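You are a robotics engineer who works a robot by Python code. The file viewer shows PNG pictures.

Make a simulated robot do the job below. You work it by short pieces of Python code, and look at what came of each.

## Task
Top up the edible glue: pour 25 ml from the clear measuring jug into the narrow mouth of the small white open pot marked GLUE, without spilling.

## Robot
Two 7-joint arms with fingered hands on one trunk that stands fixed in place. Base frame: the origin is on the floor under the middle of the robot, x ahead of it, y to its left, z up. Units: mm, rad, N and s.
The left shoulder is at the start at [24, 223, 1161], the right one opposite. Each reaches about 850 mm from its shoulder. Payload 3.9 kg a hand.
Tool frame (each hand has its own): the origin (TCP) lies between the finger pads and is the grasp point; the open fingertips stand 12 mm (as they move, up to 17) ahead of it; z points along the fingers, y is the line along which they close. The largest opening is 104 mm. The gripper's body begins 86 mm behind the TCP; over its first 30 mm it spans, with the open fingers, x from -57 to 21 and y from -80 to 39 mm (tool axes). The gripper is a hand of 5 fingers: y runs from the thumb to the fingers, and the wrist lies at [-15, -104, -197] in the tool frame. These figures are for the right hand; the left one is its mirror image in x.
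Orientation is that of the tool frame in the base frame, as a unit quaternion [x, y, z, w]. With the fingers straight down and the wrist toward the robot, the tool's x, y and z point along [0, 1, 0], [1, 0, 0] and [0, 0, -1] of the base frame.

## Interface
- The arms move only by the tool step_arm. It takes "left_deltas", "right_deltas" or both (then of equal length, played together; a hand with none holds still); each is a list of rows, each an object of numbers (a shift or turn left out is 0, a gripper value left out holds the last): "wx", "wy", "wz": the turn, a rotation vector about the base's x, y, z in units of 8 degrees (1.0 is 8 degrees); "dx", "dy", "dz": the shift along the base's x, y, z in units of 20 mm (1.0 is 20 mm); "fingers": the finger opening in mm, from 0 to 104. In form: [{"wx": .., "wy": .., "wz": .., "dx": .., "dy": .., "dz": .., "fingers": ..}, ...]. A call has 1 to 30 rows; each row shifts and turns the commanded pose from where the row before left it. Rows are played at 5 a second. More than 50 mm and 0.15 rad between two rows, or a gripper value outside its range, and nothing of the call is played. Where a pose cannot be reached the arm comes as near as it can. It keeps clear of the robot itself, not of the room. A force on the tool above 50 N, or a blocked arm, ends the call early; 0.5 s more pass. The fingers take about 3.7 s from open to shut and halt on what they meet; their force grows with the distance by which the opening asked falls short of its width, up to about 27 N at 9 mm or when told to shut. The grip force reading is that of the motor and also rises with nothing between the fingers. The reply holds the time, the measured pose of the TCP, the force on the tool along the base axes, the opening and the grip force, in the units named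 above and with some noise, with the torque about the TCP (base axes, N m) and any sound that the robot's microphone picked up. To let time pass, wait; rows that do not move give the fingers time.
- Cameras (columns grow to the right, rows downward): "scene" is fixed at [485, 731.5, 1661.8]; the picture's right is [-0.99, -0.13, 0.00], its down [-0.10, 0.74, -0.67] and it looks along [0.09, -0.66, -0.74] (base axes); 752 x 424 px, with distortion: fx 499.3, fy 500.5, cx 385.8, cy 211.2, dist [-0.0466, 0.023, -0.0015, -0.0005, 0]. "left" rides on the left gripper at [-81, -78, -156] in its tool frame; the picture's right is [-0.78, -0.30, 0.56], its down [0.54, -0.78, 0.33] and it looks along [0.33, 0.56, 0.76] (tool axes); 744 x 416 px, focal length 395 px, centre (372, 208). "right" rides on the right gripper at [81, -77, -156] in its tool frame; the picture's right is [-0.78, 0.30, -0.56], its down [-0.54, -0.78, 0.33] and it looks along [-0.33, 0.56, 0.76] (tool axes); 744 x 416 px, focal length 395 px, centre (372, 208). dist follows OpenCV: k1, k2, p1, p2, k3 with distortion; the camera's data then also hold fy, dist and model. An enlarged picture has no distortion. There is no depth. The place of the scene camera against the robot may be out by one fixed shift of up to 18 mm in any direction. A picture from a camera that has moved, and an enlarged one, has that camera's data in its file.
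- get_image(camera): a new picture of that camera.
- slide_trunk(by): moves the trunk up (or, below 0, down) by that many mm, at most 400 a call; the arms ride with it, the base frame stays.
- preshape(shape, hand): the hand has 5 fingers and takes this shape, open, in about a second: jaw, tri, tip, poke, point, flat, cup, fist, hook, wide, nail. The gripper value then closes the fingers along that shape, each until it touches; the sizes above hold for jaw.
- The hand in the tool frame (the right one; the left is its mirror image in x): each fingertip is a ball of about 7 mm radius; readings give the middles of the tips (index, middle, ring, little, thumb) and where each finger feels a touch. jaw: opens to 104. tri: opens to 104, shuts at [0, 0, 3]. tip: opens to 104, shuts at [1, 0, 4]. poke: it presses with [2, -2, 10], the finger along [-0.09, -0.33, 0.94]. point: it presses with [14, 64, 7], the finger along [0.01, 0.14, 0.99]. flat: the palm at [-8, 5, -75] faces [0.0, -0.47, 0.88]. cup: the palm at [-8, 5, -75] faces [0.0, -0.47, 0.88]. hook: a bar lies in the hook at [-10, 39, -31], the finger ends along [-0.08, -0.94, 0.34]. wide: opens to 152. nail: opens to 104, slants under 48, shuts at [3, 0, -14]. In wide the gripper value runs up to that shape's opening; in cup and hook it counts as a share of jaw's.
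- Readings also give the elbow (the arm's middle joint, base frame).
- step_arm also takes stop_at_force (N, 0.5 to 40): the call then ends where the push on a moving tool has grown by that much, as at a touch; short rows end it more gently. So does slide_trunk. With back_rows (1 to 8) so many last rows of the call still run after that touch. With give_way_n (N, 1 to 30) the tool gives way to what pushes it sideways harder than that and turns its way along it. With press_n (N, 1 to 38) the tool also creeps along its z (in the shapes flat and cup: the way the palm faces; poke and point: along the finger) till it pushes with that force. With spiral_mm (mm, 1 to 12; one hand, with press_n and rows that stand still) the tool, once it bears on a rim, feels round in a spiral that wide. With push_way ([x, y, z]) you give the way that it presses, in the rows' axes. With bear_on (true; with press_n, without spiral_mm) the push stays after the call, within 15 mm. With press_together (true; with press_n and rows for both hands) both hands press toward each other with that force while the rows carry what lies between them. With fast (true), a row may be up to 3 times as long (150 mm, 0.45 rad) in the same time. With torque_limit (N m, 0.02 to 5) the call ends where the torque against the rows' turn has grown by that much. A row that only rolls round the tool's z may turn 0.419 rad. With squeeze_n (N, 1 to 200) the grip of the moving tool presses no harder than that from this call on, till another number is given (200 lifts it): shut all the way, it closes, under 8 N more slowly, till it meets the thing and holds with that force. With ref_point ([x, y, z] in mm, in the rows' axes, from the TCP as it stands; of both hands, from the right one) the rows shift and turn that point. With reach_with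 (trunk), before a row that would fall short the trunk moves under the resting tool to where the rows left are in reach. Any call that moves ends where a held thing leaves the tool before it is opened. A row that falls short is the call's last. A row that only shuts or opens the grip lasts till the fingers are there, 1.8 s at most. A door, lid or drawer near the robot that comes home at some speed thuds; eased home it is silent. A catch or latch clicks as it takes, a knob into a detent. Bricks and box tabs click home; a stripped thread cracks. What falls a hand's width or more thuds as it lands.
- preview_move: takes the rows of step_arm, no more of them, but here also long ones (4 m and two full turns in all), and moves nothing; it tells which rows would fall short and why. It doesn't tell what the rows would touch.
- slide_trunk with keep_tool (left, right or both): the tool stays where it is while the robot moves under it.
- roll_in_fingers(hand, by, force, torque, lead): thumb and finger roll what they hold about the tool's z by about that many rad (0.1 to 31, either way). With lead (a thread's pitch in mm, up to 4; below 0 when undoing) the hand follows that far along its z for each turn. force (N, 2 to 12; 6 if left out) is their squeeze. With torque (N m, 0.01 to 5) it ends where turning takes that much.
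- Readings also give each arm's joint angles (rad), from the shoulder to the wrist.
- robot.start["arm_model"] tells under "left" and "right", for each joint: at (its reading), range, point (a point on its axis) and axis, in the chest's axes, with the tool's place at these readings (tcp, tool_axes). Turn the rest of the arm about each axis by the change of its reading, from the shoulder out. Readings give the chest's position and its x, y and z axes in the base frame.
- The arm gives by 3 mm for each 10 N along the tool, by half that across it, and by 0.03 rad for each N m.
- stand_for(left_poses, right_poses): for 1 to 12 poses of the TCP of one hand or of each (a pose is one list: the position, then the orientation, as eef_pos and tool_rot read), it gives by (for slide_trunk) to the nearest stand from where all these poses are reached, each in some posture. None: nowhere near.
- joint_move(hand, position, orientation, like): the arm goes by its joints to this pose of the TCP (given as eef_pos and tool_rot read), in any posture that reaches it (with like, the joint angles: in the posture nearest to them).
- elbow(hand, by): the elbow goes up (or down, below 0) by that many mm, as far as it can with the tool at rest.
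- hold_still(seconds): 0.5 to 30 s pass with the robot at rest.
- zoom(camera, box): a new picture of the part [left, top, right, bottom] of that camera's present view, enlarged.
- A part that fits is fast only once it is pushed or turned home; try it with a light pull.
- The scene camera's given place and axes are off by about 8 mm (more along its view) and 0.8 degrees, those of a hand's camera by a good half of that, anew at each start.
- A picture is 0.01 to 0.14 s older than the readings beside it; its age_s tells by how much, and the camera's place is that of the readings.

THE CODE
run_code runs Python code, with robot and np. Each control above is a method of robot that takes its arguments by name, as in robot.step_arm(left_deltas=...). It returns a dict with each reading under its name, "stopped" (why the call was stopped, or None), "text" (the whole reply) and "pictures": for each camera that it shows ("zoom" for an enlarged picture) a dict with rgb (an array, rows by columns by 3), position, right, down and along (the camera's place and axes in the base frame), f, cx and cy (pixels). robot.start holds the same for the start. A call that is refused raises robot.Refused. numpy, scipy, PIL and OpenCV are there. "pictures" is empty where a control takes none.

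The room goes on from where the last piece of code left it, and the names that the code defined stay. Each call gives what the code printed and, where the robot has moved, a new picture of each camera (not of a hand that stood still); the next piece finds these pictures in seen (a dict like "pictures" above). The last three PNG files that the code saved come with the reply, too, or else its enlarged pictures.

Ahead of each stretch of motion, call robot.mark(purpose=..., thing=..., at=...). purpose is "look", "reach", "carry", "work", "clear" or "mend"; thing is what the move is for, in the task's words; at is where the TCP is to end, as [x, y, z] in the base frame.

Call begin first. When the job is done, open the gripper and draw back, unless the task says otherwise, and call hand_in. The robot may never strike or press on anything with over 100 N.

Request:
begin()

```text
The code runs in /workdir/runs/start0.
time_s: 0.0
left_eef_pos: [311.0, 305.9, 1273.1]
left_tool_rot: [0.707, 0.707, 0.0, 0.0]
left_wrist_force: [-0.6, 0.0, 0.3]
left_moment: [-0.01, 0.0, 0.0]
left_finger_gap: 103.5
left_grip_force: 0.0
left_shape: jaw
left_fingertips: [[-5.5, 57.7, 2.6], [11.0, 58.9, 4.0], [28.2, 60.0, 0.4], [43.6, 56.2, -19.3], [-0.3, -59.1, 1.9]]
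left_joint angles: [0.309, 2.14, 0.559, 2.009, 2.089, -1.443, 0.67]
left_elbow: [-6.9, 491.7, 1343.4]
right_eef_pos: [461.1, -55.5, 1201.1]
right_tool_rot: [0.707, 0.708, 0.0, 0.0]
right_wrist_force: [0.5, -0.5, -0.3]
right_moment: [0.01, -0.03, 0.0]
right_finger_gap: 103.6
right_grip_force: 0.1
right_shape: jaw
right_fingertips: [[5.5, 57.7, 4.0], [-11.4, 59.1, 3.8], [-28.2, 59.6, -0.3], [-44.2, 56.9, -18.8], [0.6, -59.3, 2.1]]
right_joint angles: [2.232, 0.473, -1.562, 1.744, -1.6, 1.567, -1.871]
right_elbow: [270.9, -354.4, 1335.1]
trunk travel left (down, up): [-277.0, 114.0]
chest position: [-15.5, 1.2, 1163.4]
chest axes: [[0.9988, -0.0001, -0.0486], [0.0, 1.0, -0.0011], [0.0486, 0.0011, 0.9988]]
at 0 s; pictures: scene, right, left
```

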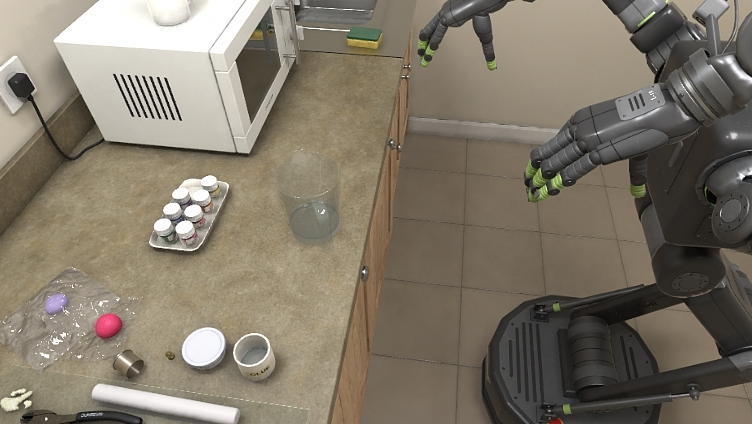

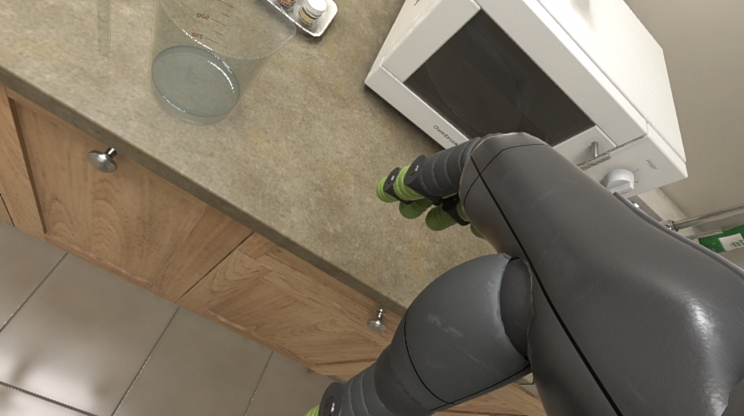

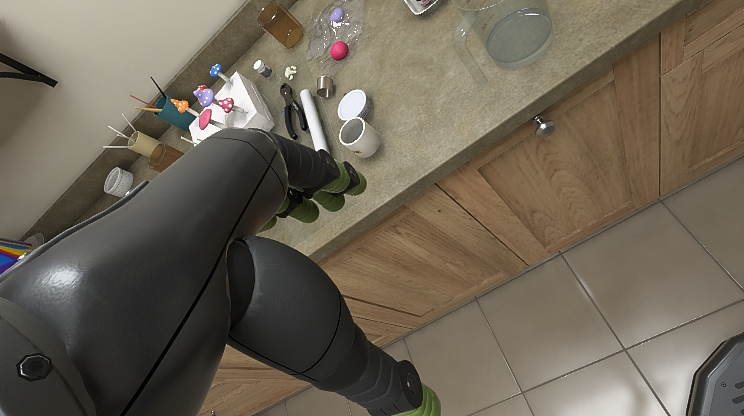

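```python
from PIL import Image
print(robot.start.keys())
for k,v in robot.start['pictures'].items():
    print(k,{a:(b if a!='rgb' else b.shape) for a,b in v.items()})
print(robot.start['arm_model'])
Z={}
def zm(cam,box,name):
    r=robot.zoom(camera=cam,box=box)
    p=r['pictures']['zoom']
    Z[name]=p
    Image.fromarray(p['rgb']).save(name+'.png')
    print(name,{a:(b if a!='rgb' else b.shape) for a,b in p.items()})
    return p
zm('scene',[250,135,380,265],'s_jug')
zm('scene',[215,320,295,390],'s_pot')
zm('left',[430,0,590,110],'l_jug')
```

```text
dict_keys(['stopped', 'text', 'time_s', 'left_eef_pos', 'left_tool_rot', 'left_wrist_force', 'left_moment', 'left_finger_gap', 'left_grip_force', 'left_shape', 'left_fingertips', 'left_joint angles', 'left_elbow', 'right_eef_pos', 'right_tool_rot', 'right_wrist_force', 'right_moment', 'right_finger_gap', 'right_grip_force', 'right_shape', 'right_fingertips', 'right_joint angles', 'right_elbow', 'trunk travel left (down, up)', 'chest position', 'chest axes', 'pictures', 'arm_model'])
scene {'position': array([ 485. ,  731.5, 1661.8]), 'right': array([-0.9916, -0.129 ,  0.    ]), 'down': array([-0.0957,  0.736 , -0.6702]), 'along': array([ 0.0864, -0.6646, -0.7421]), 'f': 499.3, 'cx': 385.8, 'cy': 211.2, 'fy': 500.5, 'dist': array([-0.0466,  0.023 , -0.0015, -0.0005,  0.    ]), 'model': 'radial', 'age_s': 0.116, 'rgb': (424, 752, 3)}
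right {'position': array([ 383.5,   26.9, 1355.3]), 'right': array([ 0.297 , -0.775 ,  0.5579]), 'down': array([-0.7768, -0.5358, -0.3309]), 'along': array([ 0.5554, -0.335 , -0.7611]), 'f': 394.7, 'cx': 372.0, 'cy': 208.0, 'age_s': 0.037, 'rgb': (416, 744, 3)}
left {'position': array([ 234.1,  224.8, 1428.9]), 'right': array([-0.2968, -0.7768, -0.5553]), 'down': array([-0.7767,  0.5347, -0.3327]), 'along': array([ 0.5554,  0.3327, -0.7621]), 'f': 394.7, 'cx': 372.0, 'cy': 208.0, 'age_s': 0.054, 'rgb': (416, 744, 3)}
{'left': {'at': [0.30927, 2.14012, 0.55781, 2.00852, 2.09003, -1.44374, 0.67056], 'range': [[-1.15192, 2.96706], [-0.40143, 2.56563], [-2.56563, 2.56563], [0.03491, 2.51327], [-2.86234, 2.86234], [-2.00713, 2.00713], [-3.00197, 3.00197]], 'point': [[39.9, 152.3, 0.8], [39.9, 221.8, 0.9], [23.7, 304.5, 51.4], [-0.4, 491.8, 183.0], [67.9, 445.0, 236.9], [207.5, 318.4, 319.1], [242.7, 318.4, 276.9]], 'axis': [[0.0001, -1.0, -0.0011], [0.9525, -0.0003, 0.3044], [0.1641, -0.8417, -0.5144], [0.7217, 0.4579, -0.519], [-0.6786, 0.6159, -0.4002], [-0.4765, -0.7838, -0.3983], [-0.6404, -0.0009, 0.768]], 'slides': [False, False, False, False, False, False, False], 'tcp': [321.5, 303.5, 127.3], 'tool_axes': [[-0.001, 1.0, 0.0003], [0.9988, 0.001, 0.0493], [0.0493, 0.0004, -0.9988]]}, 'right': {'at': [2.23193, 0.47351, -1.56294, 1.74323, -1.60064, 1.568, -1.87169], 'range': [[-1.15192, 2.96706], [-0.40143, 2.56563], [-2.56563, 2.56563], [0.03491, 2.51327], [-2.86234, 2.86234], [-2.00713, 2.00713], [-3.00197, 3.00197]], 'point': [[39.9, -154.8, 0.4], [39.9, -224.3, 0.4], [108.9, -269.2, 54.0], [277.1, -356.1, 185.0], [314.4, -269.6, 215.0], [361.5, -73.3, 253.9], [396.7, -73.2, 211.7]], 'axis': [[0.0001, -1.0, -0.0011], [0.614, 0.0009, -0.7893], [0.7025, -0.4565, 0.546],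 [-0.6168, -0.0079, 0.7871], [0.2292, 0.9548, 0.1893], [-0.7342, 0.2973, -0.6104], [0.6397, 0.0017, -0.7686]], 'slides': [False, False, False, False, False, False, False], 'tcp': [475.4, -57.9, 62.0], 'tool_axes': [[-0.0004, 1.0, 0.0019], [0.9988, 0.0003, 0.0484], [0.0484, 0.002, -0.9988]]}}
s_jug {'position': array([ 485. ,  731.5, 1661.8]), 'right': array([-0.9916, -0.129 ,  0.    ]), 'down': array([-0.0957,  0.736 , -0.6702]), 'along': array([ 0.0864, -0.6646, -0.7421]), 'f': 1613.9, 'cx': 605.6, 'cy': 246.2, 'age_s': 0.116, 'rgb': (421, 752, 3)}
s_pot {'position': array([ 485. ,  731.5, 1661.8]), 'right': array([-0.9916, -0.129 ,  0.    ]), 'down': array([-0.0957,  0.736 , -0.6702]), 'along': array([ 0.0864, -0.6646, -0.7421]), 'f': 2939.9, 'cx': 1152.4, 'cy': -642.4, 'age_s': 0.116, 'rgb': (421, 752, 3)}
l_jug {'position': array([ 234.1,  224.8, 1428.9]), 'right': array([-0.2968, -0.7768, -0.5553]), 'down': array([-0.7767,  0.5347, -0.3327]), 'along': array([ 0.5554,  0.3327, -0.7621]), 'f': 1492.6, 'cx': -149.9, 'cy': 786.6, 'age_s': 0.054, 'rgb': (416, 744, 3)}
at 0 s; pictures: s_jug.png, s_pot.png, l_jug.png
```

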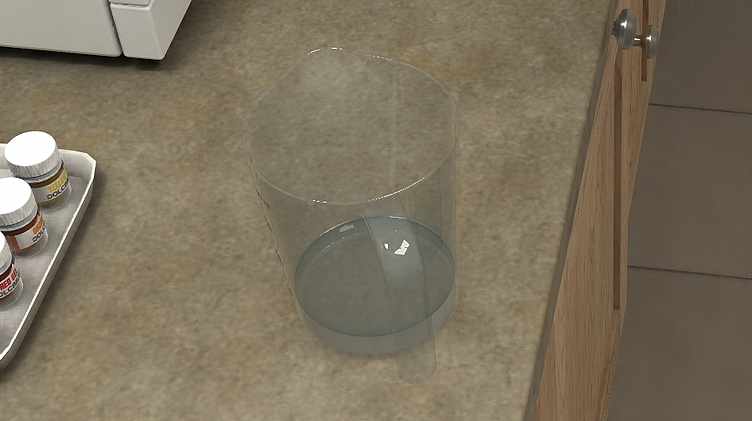

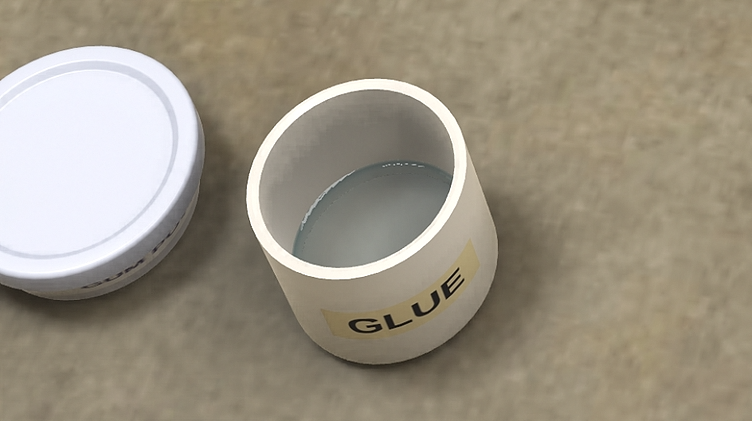

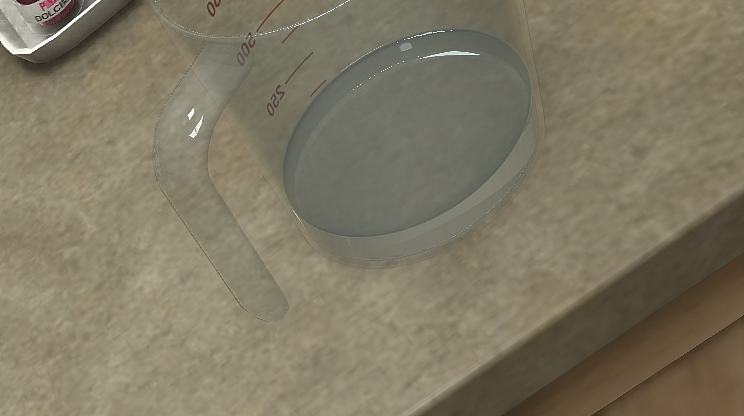

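```python
zm('right',[80,0,310,135],'r_jug')
zm('left',[320,105,400,165],'l_pot')
zm('scene',[272,140,352,205],'s_jugtop')
```

```text
r_jug {'position': array([ 383.5,   26.9, 1355.3]), 'right': array([ 0.297 , -0.775 ,  0.5579]), 'down': array([-0.7768, -0.5358, -0.3309]), 'along': array([ 0.5554, -0.335 , -0.7611]), 'f': 1216.2, 'cx': 917.4, 'cy': 640.9, 'age_s': 0.037, 'rgb': (416, 744, 3)}
l_pot {'position': array([ 234.1,  224.8, 1428.9]), 'right': array([-0.2968, -0.7768, -0.5553]), 'down': array([-0.7767,  0.5347, -0.3327]), 'along': array([ 0.5554,  0.3327, -0.7621]), 'f': 2736.5, 'cx': 455.2, 'cy': 714.1, 'age_s': 0.054, 'rgb': (416, 744, 3)}
s_jugtop {'position': array([ 485. ,  731.5, 1661.8]), 'right': array([-0.9916, -0.129 ,  0.    ]), 'down': array([-0.0957,  0.736 , -0.6702]), 'along': array([ 0.0864, -0.6646, -0.7421]), 'f': 3227.8, 'cx': 853.9, 'cy': 460.1, 'age_s': 0.116, 'rgb': (421, 752, 3)}
at 0 s; pictures: r_jug.png, l_pot.png, s_jugtop.png
```

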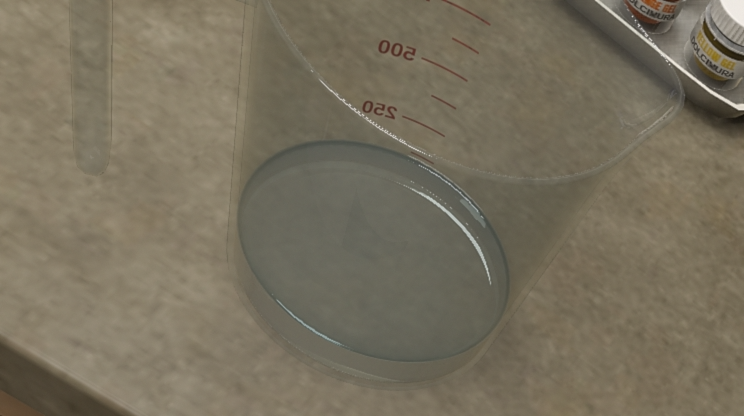

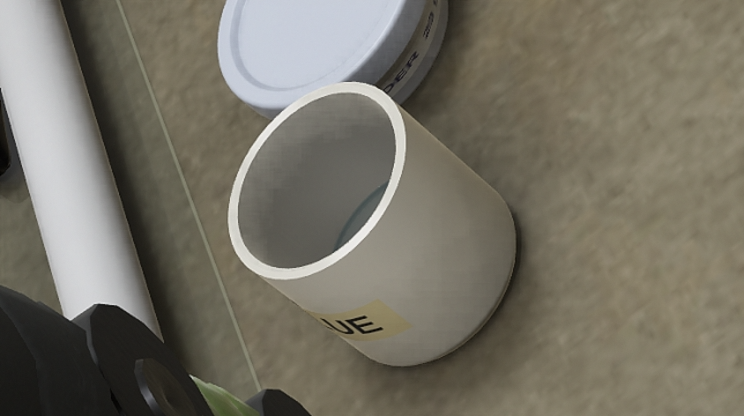

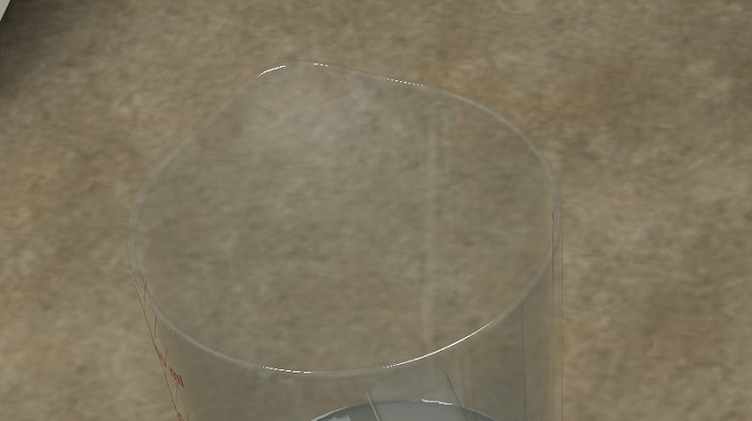

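```python
zm('scene',[272,190,352,260],'s_jugbot')
zm('right',[135,30,255,130],'r_jugbot')
zm('right',[70,0,200,70],'r_handle')
```

```text
s_jugbot {'position': array([ 485. ,  731.5, 1661.8]), 'right': array([-0.9916, -0.129 ,  0.    ]), 'down': array([-0.0957,  0.736 , -0.6702]), 'along': array([ 0.0864, -0.6646, -0.7421]), 'f': 2999.7, 'cx': 820.2, 'cy': 126.8, 'age_s': 0.116, 'rgb': (421, 752, 3)}
r_jugbot {'position': array([ 383.5,   26.9, 1355.3]), 'right': array([ 0.297 , -0.775 ,  0.5579]), 'down': array([-0.7768, -0.5358, -0.3309]), 'along': array([ 0.5554, -0.335 , -0.7611]), 'f': 1641.9, 'cx': 1108.3, 'cy': 740.5, 'age_s': 0.037, 'rgb': (416, 744, 3)}
r_handle {'position': array([ 383.5,   26.9, 1355.3]), 'right': array([ 0.297 , -0.775 ,  0.5579]), 'down': array([-0.7768, -0.5358, -0.3309]), 'along': array([ 0.5554, -0.335 , -0.7611]), 'f': 2258.8, 'cx': 1728.4, 'cy': 1190.4, 'age_s': 0.037, 'rgb': (416, 744, 3)}
at 0 s; pictures: s_jugbot.png, r_jugbot.png, r_handle.png
```

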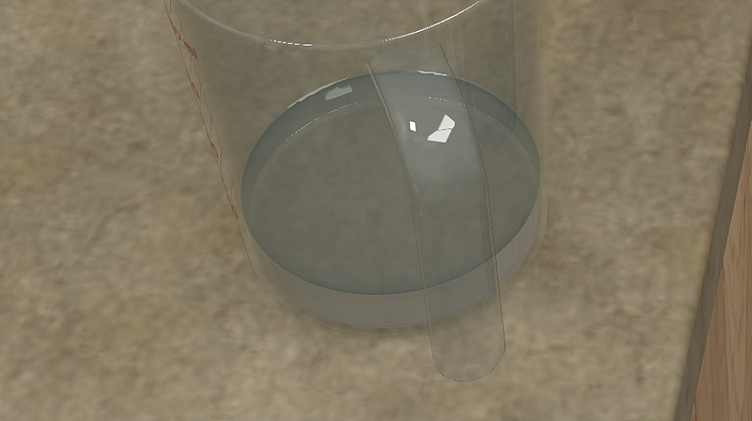

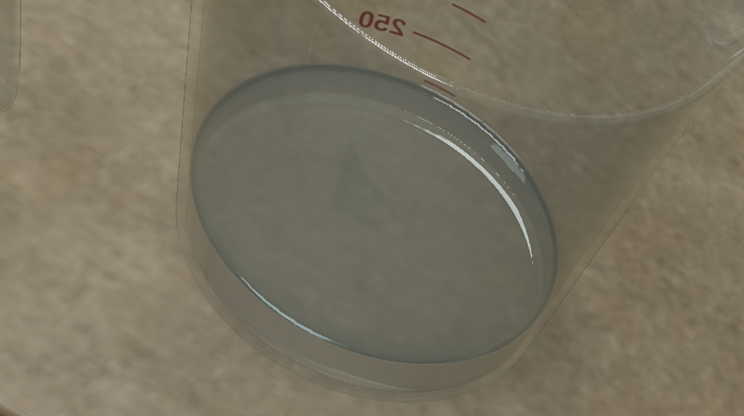

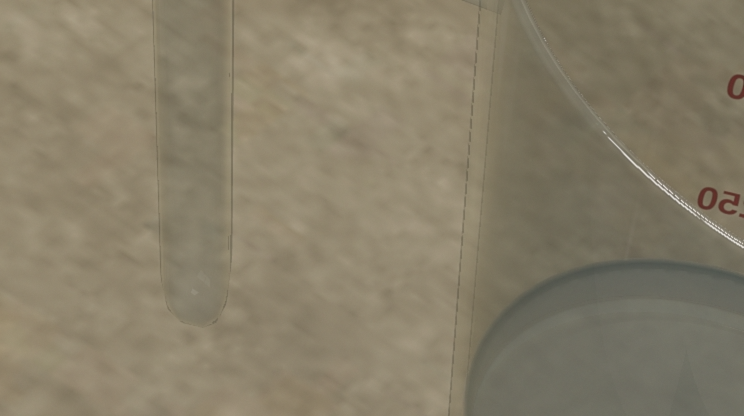

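```python
import cv2
from scipy.spatial.transform import Rotation as Rot
from scipy.optimize import least_squares
def ray(p,u,v):
    if 'dist' in p:
        K=np.array([[p['f'],0,p['cx']],[0,p['fy'],p['cy']],[0,0,1]])
        x,y=cv2.undistortPoints(np.array([[[u,v]]],float),K,p['dist'])[0,0]
    else:
        x=(u-p['cx'])/p['f']; y=(v-p['cy'])/p['f']
    d=p['along']+x*p['right']+y*p['down']
    return np.array(p['position'],float),d/np.linalg.norm(d)
def proj(p,X):
    X=np.atleast_2d(X)-p['position']
    z=X@p['along']; x=X@p['right']/z; y=X@p['down']/z
    if 'dist' in p:
        k1,k2,p1,p2,k3=p['dist']; r2=x*x+y*y
        s=1+k1*r2+k2*r2*r2
        x,y=x*s+2*p1*x*y+p2*(r2+2*x*x),y*s+p1*(r2+2*y*y)+2*p2*x*y
        return np.c_[p['cx']+p['f']*x,p['cy']+p['fy']*y]
    return np.c_[p['cx']+p['f']*x,p['cy']+p['f']*y]
def tri(obs):
    A=np.zeros((3,3));b=np.zeros(3);rs=[]
    for p,u,v in obs:
        o,d=ray(p,u,v);M=np.eye(3)-np.outer(d,d);A+=M;b+=M@o;rs.append((o,M))
    X=np.linalg.solve(A,b)
    return X.round(1),[round(float(np.linalg.norm(M@(X-o))),1) for o,M in rs]
def onz(p,u,v,z):
    o,d=ray(p,u,v);return o+d*(z-o[2])/d[2]
print('pot rim',tri([(Z['s_pot'],357,179),(Z['l_pot'],317,181)]))
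print('liq',tri([(Z['s_jugbot'],390,182),(Z['r_jugbot'],373,213),(Z['l_jug'],408,133)]))
print('handle end',tri([(Z['s_jugbot'],470,370),(Z['r_handle'],196,312),(Z['l_jug'],270,310)]))
print('spout',tri([(Z['s_jugtop'],290,63),(Z['r_jug'],682,100)]))
P0=robot.start['pictures']
print('knob',tri([(P0['scene'],364,272),(P0['right'],101,161),(P0['left'],544,128)]))
zm('scene',[505,140,585,210],'s_lf')
zm('scene',[405,10,510,80],'s_rf')
zm('scene',[605,165,675,215],'s_lt')
```

```text
pot rim (array([732.9, 411.5, 964.1]), [2.0, 2.0])
liq (array([705.8, 112.6, 927.4]), [2.4, 4.0, 5.7])
handle end (array([661.6, 192.7, 937.5]), [1.9, 5.9, 6.4])
spout (array([ 738.2,   50. , 1049.8]), [1.6, 1.6])
knob (array([603.2, 152.5, 826.2]), [1.9, 6.6, 5.4])
s_lf {'position': array([ 485. ,  731.5, 1661.8]), 'right': array([-0.9916, -0.129 ,  0.    ]), 'down': array([-0.0957,  0.736 , -0.6702]), 'along': array([ 0.0864, -0.6646, -0.7421]), 'f': 2985.4, 'cx': -581.9, 'cy': 427.0, 'age_s': 0.116, 'rgb': (421, 752, 3)}
s_rf {'position': array([ 485. ,  731.5, 1661.8]), 'right': array([-0.9916, -0.129 ,  0.    ]), 'down': array([-0.0957,  0.736 , -0.6702]), 'along': array([ 0.0864, -0.6646, -0.7421]), 'f': 2953.8, 'cx': -51.9, 'cy': 1196.2, 'age_s': 0.116, 'rgb': (421, 752, 3)}
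s_lt {'position': array([ 485. ,  731.5, 1661.8]), 'right': array([-0.9916, -0.129 ,  0.    ]), 'down': array([-0.0957,  0.736 , -0.6702]), 'along': array([ 0.0864, -0.6646, -0.7421]), 'f': 4153.8, 'cx': -1764.4, 'cy': 386.3, 'age_s': 0.116, 'rgb': (421, 752, 3)}
at 0 s; pictures: s_lf.png, s_rf.png, s_lt.png
```

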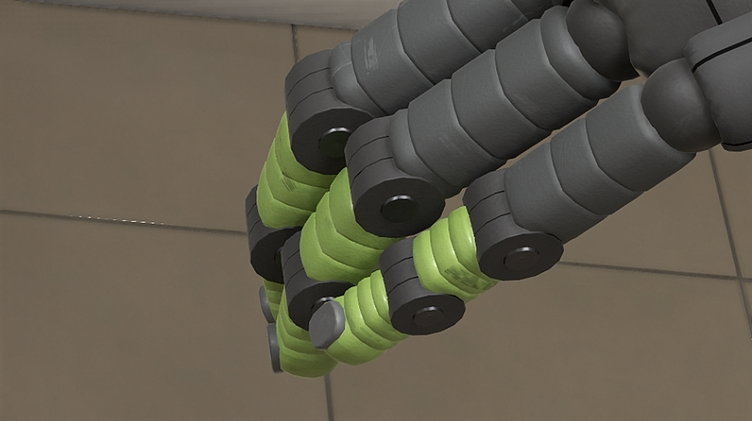

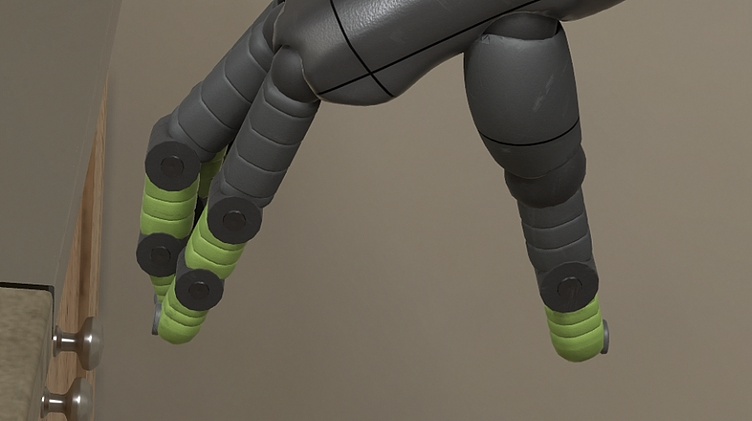

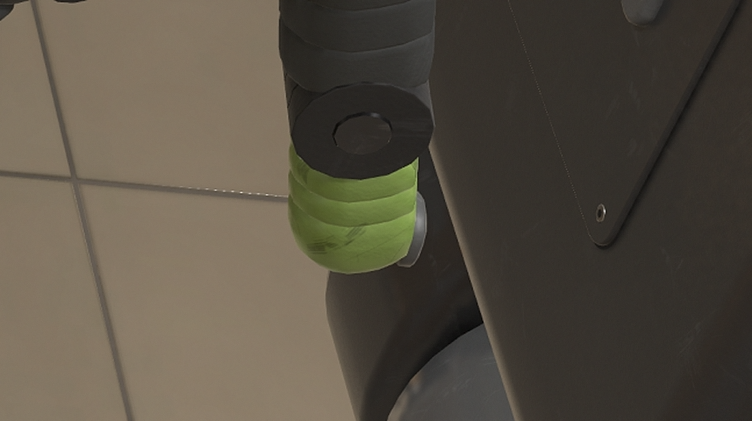

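```python
S0=robot.start
def tips(r,h):
    R=Rot.from_quat(r[h+'_tool_rot']).as_matrix()
    return np.array(r[h+'_fingertips'])@R.T+np.array(r[h+'_eef_pos'])
print(proj(Z['s_lf'],tips(S0,'left')).round())
print(proj(Z['s_lt'],tips(S0,'left')).round())
print(proj(Z['s_rf'],tips(S0,'right')).round())
# high-res mosaics, rectified on the counter plane
def grab(cam,box):
    return robot.zoom(camera=cam,box=box)['pictures']['zoom']
def rect(ps,z,x0=560,x1=1100,y0=-250,y1=600,s=1.0):
    xs=np.arange(x0,x1,s);ys=np.arange(y0,y1,s)
    XX,YY=np.meshgrid(xs,ys,indexing='ij')
    X=np.c_[XX.ravel(),YY.ravel(),np.full(XX.size,z)]
    out=np.zeros(XX.shape+(3,),np.uint8)
    for p in ps:
        uv=proj(p,X).reshape(XX.shape+(2,)).astype(np.float32)
        h,w=p['rgb'].shape[:2]
        m=(uv[...,0]>1)&(uv[...,0]<w-2)&(uv[...,1]>1)&(uv[...,1]<h-2)
        im=cv2.remap(p['rgb'],uv[...,0]-0.5,uv[...,1]-0.5,cv2.INTER_LINEAR)
        out[m]=im[m]
    return out
TS=[grab('scene',[x,y,x+250,y+140]) for x in (0,200) for y in (30,150,280)]
TL=[grab('left',[x,y,x+250,y+140]) for x in (220,440) for y in (0,120)]
TR=[grab('right',[x,y,x+250,y+140]) for x in (0,230) for y in (0,130)]
rs,rl,rr=rect(TS,908),rect(TL,908),rect(TR,908)
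Image.fromarray(rs).save('rs.png');Image.fromarray(rl).save('rl.png');Image.fromarray(rr).save('rr.png')
```

```text
[[318. 196.]
 [316. 261.]
 [321. 313.]
 [376. 298.]
 [963. 268.]]
[[-512.   65.]
 [-514.  156.]
 [-508.  227.]
 [-432.  207.]
 [ 385.  166.]]
[[177. 287.]
 [177. 256.]
 [180. 214.]
 [197. 130.]
 [581. 300.]]
at 0 s; pictures: rs.png, rl.png, rr.png
```

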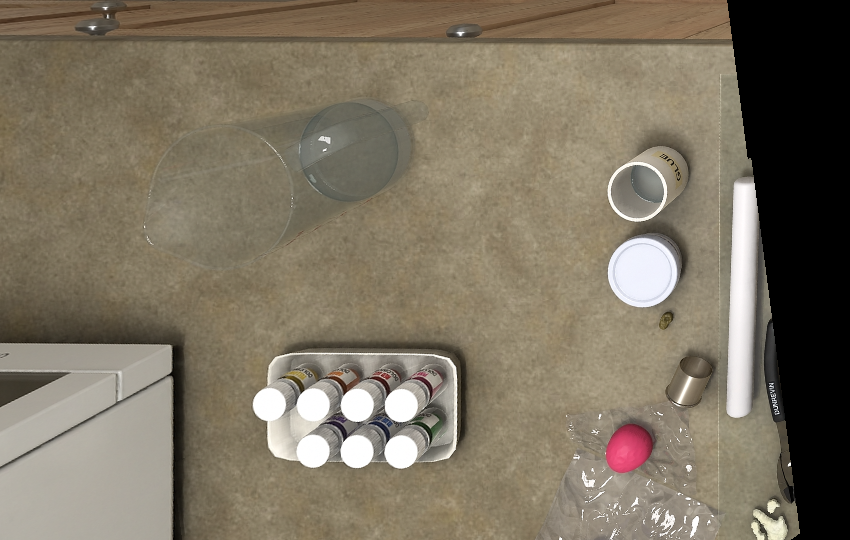

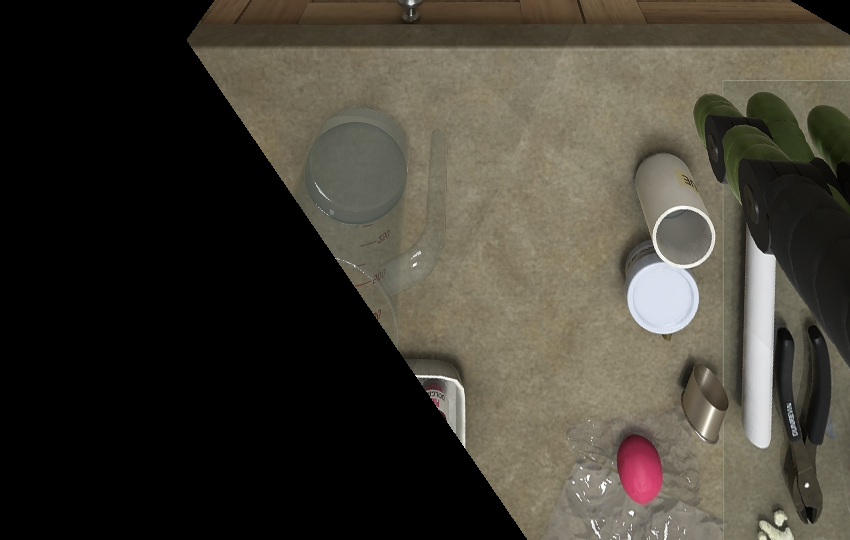

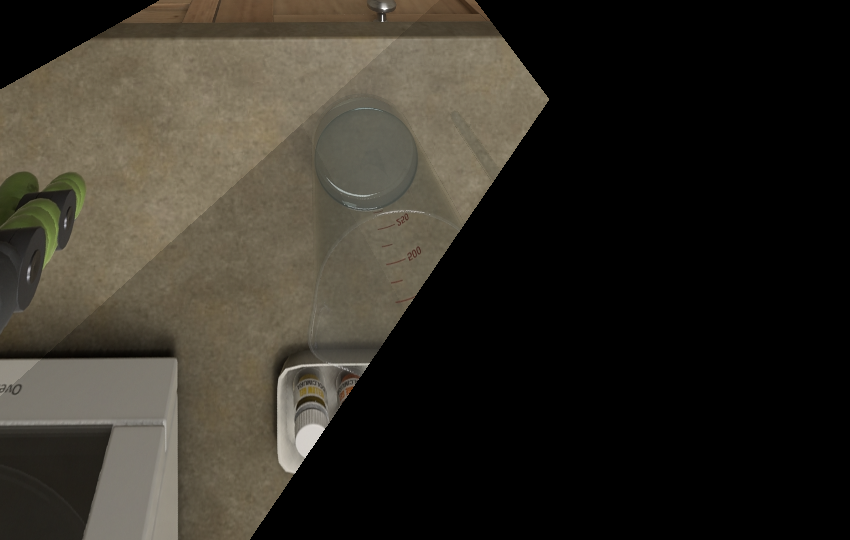

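```python
def hp(im):
    g=cv2.cvtColor(im,cv2.COLOR_RGB2GRAY).astype(np.float32)
    return cv2.GaussianBlur(g,(0,0),1.0)-cv2.GaussianBlur(g,(0,0),6)
def match(a,b,step=20,h=18,sr=16,thr=0.6):
    A,B=hp(a),hp(b);out=[]
    ma=a.sum(2)>0;mb=b.sum(2)>0
    for i in range(70,a.shape[0]-h-sr,step):
        for j in range(h+sr,a.shape[1]-h-sr,step):
            if not ma[i-h-6:i+h+6,j-h-6:j+h+6].all() or not mb[i-h-sr:i+h+sr,j-h-sr:j+h+sr].all():continue
            t=A[i-h:i+h+1,j-h:j+h+1]
            if t.std()>5: continue
            r=cv2.matchTemplate(B[i-h-sr:i+h+sr+1,j-h-sr:j+h+sr+1],t,cv2.TM_CCOEFF_NORMED)
            k=np.unravel_index(r.argmax(),r.shape)
            if r[k]<thr or min(k)==0 or max(k)==2*sr: continue
            di=0.5*(r[k[0]-1,k[1]]-r[k[0]+1,k[1]])/(r[k[0]-1,k[1]]-2*r[k]+r[k[0]+1,k[1]])
            dj=0.5*(r[k[0],k[1]-1]-r[k[0],k[1]+1])/(r[k[0],k[1]-1]-2*r[k]+r[k[0],k[1]+1])
            out.append((i,j,i+k[0]-sr+di,j+k[1]-sr+dj,r[k]))
    return np.array(out)
msl=match(rs,rl);msr=match(rs,rr)
print(len(msl),len(msr))
for m in (msl,msr):
    print(np.c_[m[:,:2],m[:,2:4]-m[:,:2],m[:,4]][::8].round(2))
def adj(p,d):
    q=dict(p);R=Rot.from_rotvec(d[3:6]).as_matrix()
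    q['position']=p['position']+d[:3]
    for k in ('right','down','along'): q[k]=R@p[k]
    return q
def rays_to(p,d,X,z):
    R=Rot.from_rotvec(d[3:6]).as_matrix()
    D=(X-p['position'])@R.T;o=p['position']+d[:3]
    return o+D*((z-o[2])/D[:,2])[:,None]
def toX(ij): return np.c_[560+ij[:,0],-250+ij[:,1],np.full(len(ij),908.)]
tl,tr=tips(S0,'left'),tips(S0,'right')
fobs=[('s_rf',tr[0],(180,322)),('s_rf',tr[4],(577,338)),('s_lt',tl[4],(352,217)),('s_lf',tl[3],(352,335)),('s_lf',tl[2],(305,346))]
def res(x):
    ds,dl,dr,z=x[:6],x[6:12],x[12:18],x[18]
    r=[]
    r.append(((rays_to(P0['scene'],ds,toX(msl[:,:2]),z)-rays_to(P0['left'],dl,toX(msl[:,2:4]),z))[:,:2]/0.5).ravel())
    r.append(((rays_to(P0['scene'],ds,toX(msr[:,:2]),z)-rays_to(P0['right'],dr,toX(msr[:,2:4]),z))[:,:2]/0.5).ravel())
    for n,X,uv in fobs: r.append((proj(adj(Z[n],ds),X)[0]-uv)/8)
    r+= [ds[:3]/9,ds[3:]/0.009,dl[:3]/3,dl[3:]/0.006,dr[:3]/3,dr[3:]/0.006]
    return np.concatenate(r)
x0=np.zeros(19);x0[18]=908
sol=least_squares(res,x0,loss='soft_l1',x_scale=[1,1,1,.001,.001,.001]*3+[1])
np.set_printoptions(suppress=True,linewidth=150)
print(sol.x.round(4));print(np.sqrt(np.diag(np.linalg.inv(sol.jac.T@sol.jac))).round(4));print(np.median(abs(sol.fun)),sol.fun[-28:].round(1))
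DS,DL,DR,ZC=sol.x[:6],sol.x[6:12],sol.x[12:18],sol.x[18]
```

```text
187 169
[[ 7.000e+01  2.740e+02  6.740e+00 -8.260e+00  9.600e-01]
 [ 7.000e+01  4.340e+02  5.490e+00 -5.280e+00  9.100e-01]
 [ 7.000e+01  5.940e+02  4.360e+00 -2.440e+00  9.300e-01]
 [ 9.000e+01  3.340e+02  6.390e+00 -7.090e+00  8.000e-01]
 [ 9.000e+01  5.340e+02  5.040e+00 -3.200e+00  7.800e-01]
 [ 1.100e+02  4.140e+02  6.030e+00 -5.560e+00  7.500e-01]
 [ 1.100e+02  5.740e+02  5.010e+00 -2.430e+00  9.500e-01]
 [ 1.300e+02  4.740e+02  6.050e+00 -4.240e+00  9.700e-01]
 [ 1.500e+02  3.740e+02  1.095e+01 -2.240e+00  7.200e-01]
 [ 1.500e+02  5.540e+02  5.740e+00 -2.480e+00  9.300e-01]
 [ 1.700e+02  4.940e+02  6.300e+00 -3.530e+00  9.100e-01]
 [ 1.900e+02  4.940e+02  6.650e+00 -3.430e+00  9.100e-01]
 [ 2.100e+02  4.940e+02  6.890e+00 -3.330e+00  9.200e-01]
 [ 2.300e+02  5.140e+02  6.960e+00 -2.750e+00  9.800e-01]
 [ 2.500e+02  5.140e+02  7.180e+00 -2.620e+00  9.600e-01]
 [ 2.700e+02  5.340e+02  7.290e+00 -2.000e+00  9.800e-01]
 [ 2.900e+02  5.140e+02  7.790e+00 -2.360e+00  9.600e-01]
 [ 3.100e+02  5.140e+02  7.990e+00 -2.290e+00  9.700e-01]
 [ 3.300e+02  5.540e+02  7.820e+00 -1.290e+00  9.700e-01]
 [ 3.500e+02  5.740e+02  7.900e+00 -8.500e-01  9.800e-01]
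 [ 3.700e+02  5.740e+02  8.120e+00 -7.400e-01  9.700e-01]
 [ 3.900e+02  5.540e+02  8.520e+00 -9.500e-01  9.600e-01]
 [ 4.300e+02  5.140e+02  9.540e+00 -1.540e+00  9.400e-01]
 [ 4.700e+02  7.540e+02  7.520e+00  2.480e+00  9.000e-01]]
[[ 7.000e+01  1.340e+02 -1.220e+00 -1.207e+01  9.600e-01]
 [ 7.000e+01  2.940e+02 -3.190e+00 -6.930e+00  9.000e-01]
 [ 9.000e+01  1.140e+02 -5.900e-01 -1.307e+01  9.500e-01]
 [ 9.000e+01  2.740e+02 -2.410e+00 -7.470e+00  8.600e-01]
 [ 1.100e+02  7.400e+01  5.900e-01 -1.429e+01  9.200e-01]
 [ 1.100e+02  2.340e+02 -1.420e+00 -8.580e+00  8.400e-01]
 [ 1.300e+02  7.400e+01  9.700e-01 -1.412e+01  9.600e-01]
 [ 1.300e+02  2.340e+02 -1.070e+00 -8.340e+00  7.900e-01]
 [ 1.500e+02  1.340e+02  5.200e-01 -1.167e+01  9.200e-01]
 [ 1.700e+02  1.140e+02  1.220e+00 -1.199e+01  8.900e-01]
 [ 1.900e+02  1.340e+02  1.430e+00 -1.131e+01  8.700e-01]
 [ 2.100e+02  1.340e+02  1.830e+00 -1.142e+01  8.100e-01]
 [ 2.300e+02  1.340e+02  2.200e+00 -1.112e+01  6.600e-01]
 [ 2.500e+02  1.340e+02  2.550e+00 -1.095e+01  6.600e-01]
 [ 2.500e+02  3.740e+02 -1.240e+00 -4.070e+00  7.400e-01]
 [ 2.700e+02  2.540e+02  9.500e-01 -6.830e+00  9.400e-01]
 [ 2.900e+02  1.140e+02  3.660e+00 -1.128e+01  6.300e-01]
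 [ 2.900e+02  2.940e+02  5.500e-01 -5.560e+00  9.300e-01]
 [ 3.100e+02  1.540e+02  3.230e+00 -9.600e+00  9.100e-01]
 [ 3.100e+02  3.140e+02  4.300e-01 -5.020e+00  7.200e-01]
 [ 3.700e+02  2.340e+02  2.720e+00 -6.570e+00  9.000e-01]
 [ 4.900e+02  2.140e+02  4.710e+00 -6.220e+00  9.100e-01]]
[ -4.5038   0.3411   2.9097  -0.008    0.0006   0.0056  -1.2041   2.0569   1.1036  -0.001    0.0003  -0.0007   5.5      0.48    -1.3549   0.0069
  -0.0038  -0.0005 917.3297]
[2.0887 2.8344 2.7347 0.0013 0.0009 0.0032 1.1361 1.8959 1.6195 0.0008 0.0008 0.0032 1.1711 2.51   1.6211 0.0014 0.0011 0.0032 2.9828]
0.13383624372454506 [-0.8 -0.2 -0.3 -0.4  0.4  0.3  0.2 -0.1 -0.5  0.3 -0.5  0.   0.3 -0.9  0.1  0.6 -0.4  0.7  0.4 -0.2  0.1 -0.1  1.8  0.2 -0.5  1.2 -0.6 -0.1]
at 0 s; pictures: none, as the robot has not moved
```

```python
DD={'s':DS,'l':DL,'r':DR}
C={k:adj(v,DD[k[0]]) for k,v in Z.items()}
print('pot rim',tri([(C['s_pot'],357,179),(C['l_pot'],317,181)]))
print('liq',tri([(C['s_jugbot'],390,182),(C['r_jugbot'],373,213),(C['l_jug'],408,133)]))
print('handle end',tri([(C['s_jugbot'],470,365),(C['r_handle'],196,305),(C['l_jug'],268,305)]))
print('spout',tri([(C['s_jugtop'],290,63),(C['r_jug'],682,100)]))
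def circ(p,pts,z):
    X=np.array([onz(p,u,v,z) for u,v in pts])[:,:2]
    s=least_squares(lambda c:np.linalg.norm(X-c[:2],axis=1)-c[2],[*X.mean(0),30])
    return s.x.round(2),s.fun.std().round(2)
for z in (968,971,974):
    print(z,'pot outer',circ(C['s_pot'],[(247,198),(375,79),(468,162),(336,279),(285,115),(430,243)],z),circ(C['l_pot'],[(229,222),(352,82),(406,138),(280,280),(265,130),(368,232)],z))
    print(z,'pot inner',circ(C['s_pot'],[(260,198),(372,89),(455,163),(338,267)],z),circ(C['l_pot'],[(238,217),(348,93),(396,143),(284,268)],z))
print('potbase',circ(C['s_pot'],[(498,250),(378,364),(318,342),(460,326)],ZC+2),circ(C['l_pot'],[(516,240),(400,366),(480,320),(505,205)],ZC+2))
for z in (932,935,938):
    print(z,'liq',circ(C['s_jugbot'],[(240,195),(400,70),(541,172),(375,294),(290,107),(485,258)],z),circ(C['r_jugbot'],[(191,165),(320,65),(557,262),(435,363),(280,312),(480,120)],z),circ(C['l_jug'],[(284,175),(455,29),(531,92),(360,236),(340,76),(470,188)],z))
for z in (1052,1056,1060):
    print(z,'rim',circ(C['s_jugtop'],[(128,240),(562,210),(320,377),(170,328),(495,323),(520,128),(145,178)],z),circ(C['r_jug'],[(265,10),(310,72),(400,143),(520,180)],z))
```

```text
pot rim (array([727.8, 409.8, 970.6]), [0.1, 0.1])
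liq (array([702.3, 113.5, 937.4]), [1.4, 2.0, 2.1])
handle end (array([658.7, 192.2, 949.3]), [0.5, 2.4, 2.1])
spout (array([ 734.9,   51.1, 1060.2]), [0.1, 0.1])
968 pot outer (array([728.57, 407.97,  27.84]), np.float64(0.16)) (array([731.39, 411.07,  27.63]), np.float64(0.22))
968 pot inner (array([728.65, 407.84,  24.6 ]), np.float64(0.04)) (array([731.34, 411.02,  24.65]), np.float64(0.07))
971 pot outer (array([727.5 , 409.36,  27.72]), np.float64(0.16)) (array([728.15, 409.87,  27.45]), np.float64(0.21))
971 pot inner (array([727.59, 409.24,  24.49]), np.float64(0.04)) (array([728.1 , 409.83,  24.49]), np.float64(0.07))
974 pot outer (array([726.44, 410.76,  27.6 ]), np.float64(0.16)) (array([724.91, 408.67,  27.27]), np.float64(0.21))
974 pot inner (array([726.52, 410.63,  24.38]), np.float64(0.04)) (array([724.87, 408.63,  24.33]), np.float64(0.06))
potbase (array([728.5 , 408.28,  27.48]), np.float64(0.35)) (array([730.58, 410.9 ,  27.88]), np.float64(0.43))
932 liq (array([705.6 , 107.05,  48.54]), np.float64(0.44)) (array([708.56, 114.35,  48.81]), np.float64(0.26)) (array([709.92, 111.49,  48.01]), np.float64(0.88))
935 liq (array([704.68, 109.61,  48.34]), np.float64(0.44)) (array([706.29, 113.73,  48.46]), np.float64(0.26)) (array([707.04, 112.19,  47.72]), np.float64(0.88))
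938 liq (array([703.75, 112.17,  48.14]), np.float64(0.44)) (array([704.02, 113.11,  48.11]), np.float64(0.26)) (array([704.17, 112.88,  47.43]), np.float64(0.87))
1052 rim (array([706.5 , 104.82,  59.79]), np.float64(0.32)) (array([711.96, 116.46,  60.03]), np.float64(0.18))
1056 rim (array([705.02, 108.91,  59.4 ]), np.float64(0.31)) (array([707.68, 115.28,  59.23]), np.float64(0.18))
1060 rim (array([703.55, 113.01,  59.01]), np.float64(0.31)) (array([703.4 , 114.1 ,  58.44]), np.float64(0.18))
at 0 s; pictures: none, as the robot has not moved
```

```python
def grabn(cam,box,n=4):
    ps=[grab(cam,box) for _ in range(n)]
    p=dict(ps[0]);p['rgb']=np.mean([q['rgb'] for q in ps],0).round().astype(np.uint8);return p
JC=np.array([703.6,113.3,ZC]);ha=np.radians(119.6)
er=np.array([np.cos(ha),np.sin(ha),0]);et=np.array([-np.sin(ha),np.cos(ha),0]);ez=np.array([0,0,1.])
def planeview(p,O,e1,e2,r1,r2,s=0.25,gain=2.5,grid=10):
    a=np.arange(r1[0],r1[1],s);b=np.arange(r2[1],r2[0],-s)
    A,B=np.meshgrid(a,b)
    X=O+A.reshape(-1,1)*e1+B.reshape(-1,1)*e2
    uv=proj(p,X).reshape(A.shape+(2,)).astype(np.float32)
    im=cv2.remap(p['rgb'],uv[...,0]-.5,uv[...,1]-.5,cv2.INTER_CUBIC).astype(float)
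    m=np.median(im[im.sum(2)>0],axis=0)
    im=np.clip((im-m)*gain+128,0,255).astype(np.uint8)
    for g in range(int(np.ceil(r1[0]/grid))*grid,int(r1[1]),grid):
        x=int((g-r1[0])/s);cv2.putText(im,str(g),(x-8,12),0,0.35,(255,255,0),1)
        for h in range(int(np.ceil(r2[0]/grid))*grid,int(r2[1]),grid):
            y=int((r2[1]-h)/s);cv2.circle(im,(x,y),1,(255,0,0),-1)
    for h in range(int(np.ceil(r2[0]/grid))*grid,int(r2[1]),grid):
        cv2.putText(im,str(h),(0,int((r2[1]-h)/s)+4),0,0.35,(255,255,0),1)
    return im
pl=adj(grabn('left',[430,0,560,92]),DL);pr=adj(grabn('right',[80,0,260,125]),DR);ps=adj(grabn('scene',[285,185,355,258]),DS)
a=planeview(pl,JC,er,ez,(30,115),(-5,155));b=planeview(pr,JC,er,ez,(30,115),(-5,155));c=planeview(ps,JC+er*90,et,ez,(-35,35),(-5,155))
Image.fromarray(np.hstack([a,b,c])).save('h.png')
```

```text
at 0 s; pictures: h.png
```

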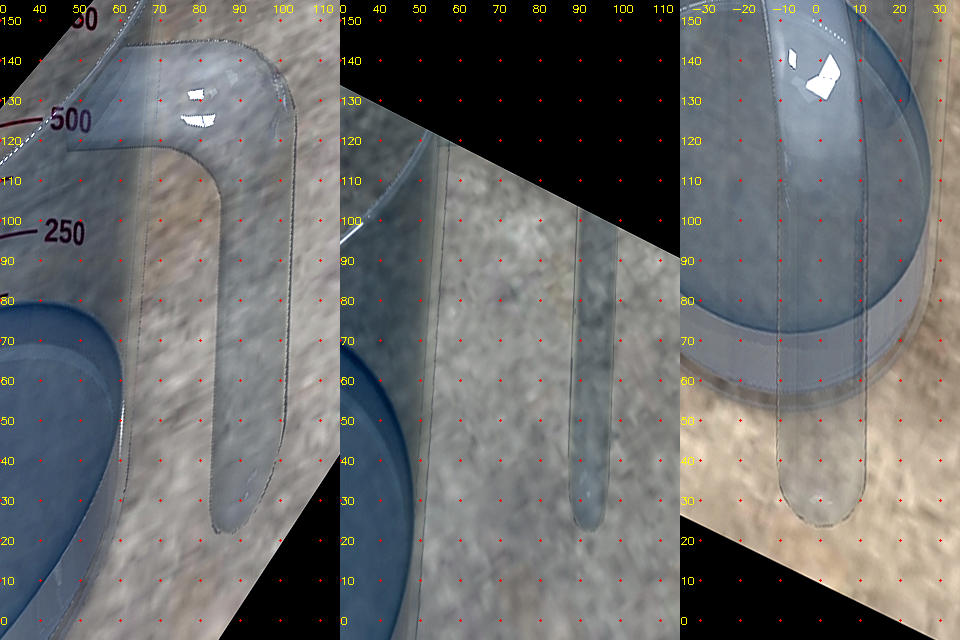

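```python
POTBOX=[220,322,290,388]
pp0=adj(grabn('scene',POTBOX,6),DS); pl0=adj(grabn('left',[325,105,395,170],6),DL)
jug0={'s':adj(grabn('scene',[272,190,352,260],6),DS),'st':adj(grabn('scene',[272,140,352,210],6),DS),'r':adj(grabn('right',[135,30,255,130],6),DR),'rt':adj(grabn('right',[150,0,305,80],6),DR),'l':adj(grabn('left',[470,0,570,80],6),DL)}
PC=np.array([727.5,409.4,971.2])
def unwrap(p,c,r,a0,a1,z0,z1,s=0.1,da=0.25):
    A,Zz=np.meshgrid(np.radians(np.arange(a0,a1,da)),np.arange(z1,z0,-s))
    X=np.c_[c[0]+r*np.cos(A).ravel(),c[1]+r*np.sin(A).ravel(),Zz.ravel()]
    uv=proj(p,X).reshape(A.shape+(2,)).astype(np.float32)
    return cv2.remap(p['rgb'],uv[...,0]-.5,uv[...,1]-.5,cv2.INTER_CUBIC)
def ticks(im,z0,z1,s=0.1):
    im=im.copy()
    for z in range(int(z0),int(z1)+1):
        y=int(round((z1-z)/s))
        cv2.line(im,(0,y),(10 if z%5 else 22,y),(255,0,0),1)
        if z%5==0:
            cv2.putText(im,str(z),(24,y+4),0,0.4,(255,0,0),1)
            for x in range(80,im.shape[1],40): cv2.circle(im,(x,y),1,(255,0,0),-1)
    return im
u1=unwrap(pp0,PC,24.5,-53-70,-53+70,920,976);u2=unwrap(pl0,PC+[0.4,0.3,0],24.5,20-50,20+50,920,976)
Image.fromarray(np.hstack([ticks(u1,920,976),ticks(u2,920,976)])).save('u.png')
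def Rtool(al):
    a=np.radians(al);z=np.array([np.cos(a),np.sin(a),0]);x=np.array([0,0,-1.]);return np.c_[x,np.cross(z,x),z]
def row(p0,R0,p1,R1,f=None):
    w=Rot.from_matrix(R1@R0.T).as_rotvec()/np.radians(8);d=(np.array(p1)-p0)/20
    r=dict(wx=float(w[0]),wy=float(w[1]),wz=float(w[2]),dx=float(d[0]),dy=float(d[1]),dz=float(d[2]))
    if f is not None:r['fingers']=float(f)
    return r
def pose(r): return np.array(r['left_eef_pos'],float),Rot.from_quat(r['left_tool_rot']).as_matrix()
p0,R0=pose(S0)
H=JC+er*93.3;H[2]=1003
Rg=Rtool(-32);pg=H-Rg@[0,15,-60]
lip=JC-er*69.6+[0,0,143]
lipT=Rg.T@(lip-pg)
for az in (0,-10,10):
    Ry=Rot.from_euler('z',az+60.4,degrees=True).as_matrix();ax=np.array([-np.sin(np.radians(az)),np.cos(np.radians(az)),0])
    W=[(p0,R0),(pg+er*80,Rg),(pg,Rg),(pg+[0,0,50],Rg)]
    for t,zz in ((0,1110),(40,1030),(70,990),(85,985)):
        R=Rot.from_rotvec(ax*np.radians(t)).as_matrix()@Ry@Rg
        W.append((np.array([720,410,zz])-R@lipT,R))
    print(az,robot.preview_move(left_deltas=[row(*W[i],*W[i+1]) for i in range(len(W)-1)])['text'])
print(np.degrees(Rot.from_matrix(Rg@R0.T).magnitude()))
```

```text
0 left hand would fall short: row 1, 2, 3, 4, 5, 6, 7 (row 1: joint 1, 7 at its end (1 is at the shoulder); short by 113.0 mm and 0.454 rad; another posture of the arm reaches the last pose; with reach_with the robot looks for a place from which the rows are in reach)
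left fingertips at the last pose, as now bent (base frame): [[658.0, 477.0, 1108.0], [641.0, 478.0, 1106.0], [624.0, 477.0, 1109.0], [608.0, 465.0, 1123.0], [657.0, 373.0, 1053.0]]
-10 left hand would fall short: row 1, 2, 3, 4, 5, 7 (row 1: joint 1, 7 at its end (1 is at the shoulder); short by 113.0 mm and 0.454 rad; another posture of the arm reaches the last pose; with reach_with the robot looks for a place from which the rows are in reach)
left fingertips at the last pose, as now bent (base frame): [[671.0, 487.0, 1108.0], [654.0, 491.0, 1106.0], [637.0, 493.0, 1109.0], [619.0, 484.0, 1123.0], [652.0, 385.0, 1053.0]]
10 left hand would fall short: row 1, 2, 3, 4, 5, 6, 7 (row 1: joint 1, 7 at its end (1 is at the shoulder); short by 113.0 mm and 0.454 rad; the last pose is in reach with the trunk moved by -50.0 mm; with reach_with the robot looks for a place from which the rows are in reach)
left fingertips at the last pose, as now bent (base frame): [[647.0, 465.0, 1108.0], [630.0, 463.0, 1106.0], [614.0, 459.0, 1109.0], [600.0, 445.0, 1123.0], [664.0, 363.0, 1053.0]]
103.59400233359374
at 0 s; pictures: scene, u.png
```

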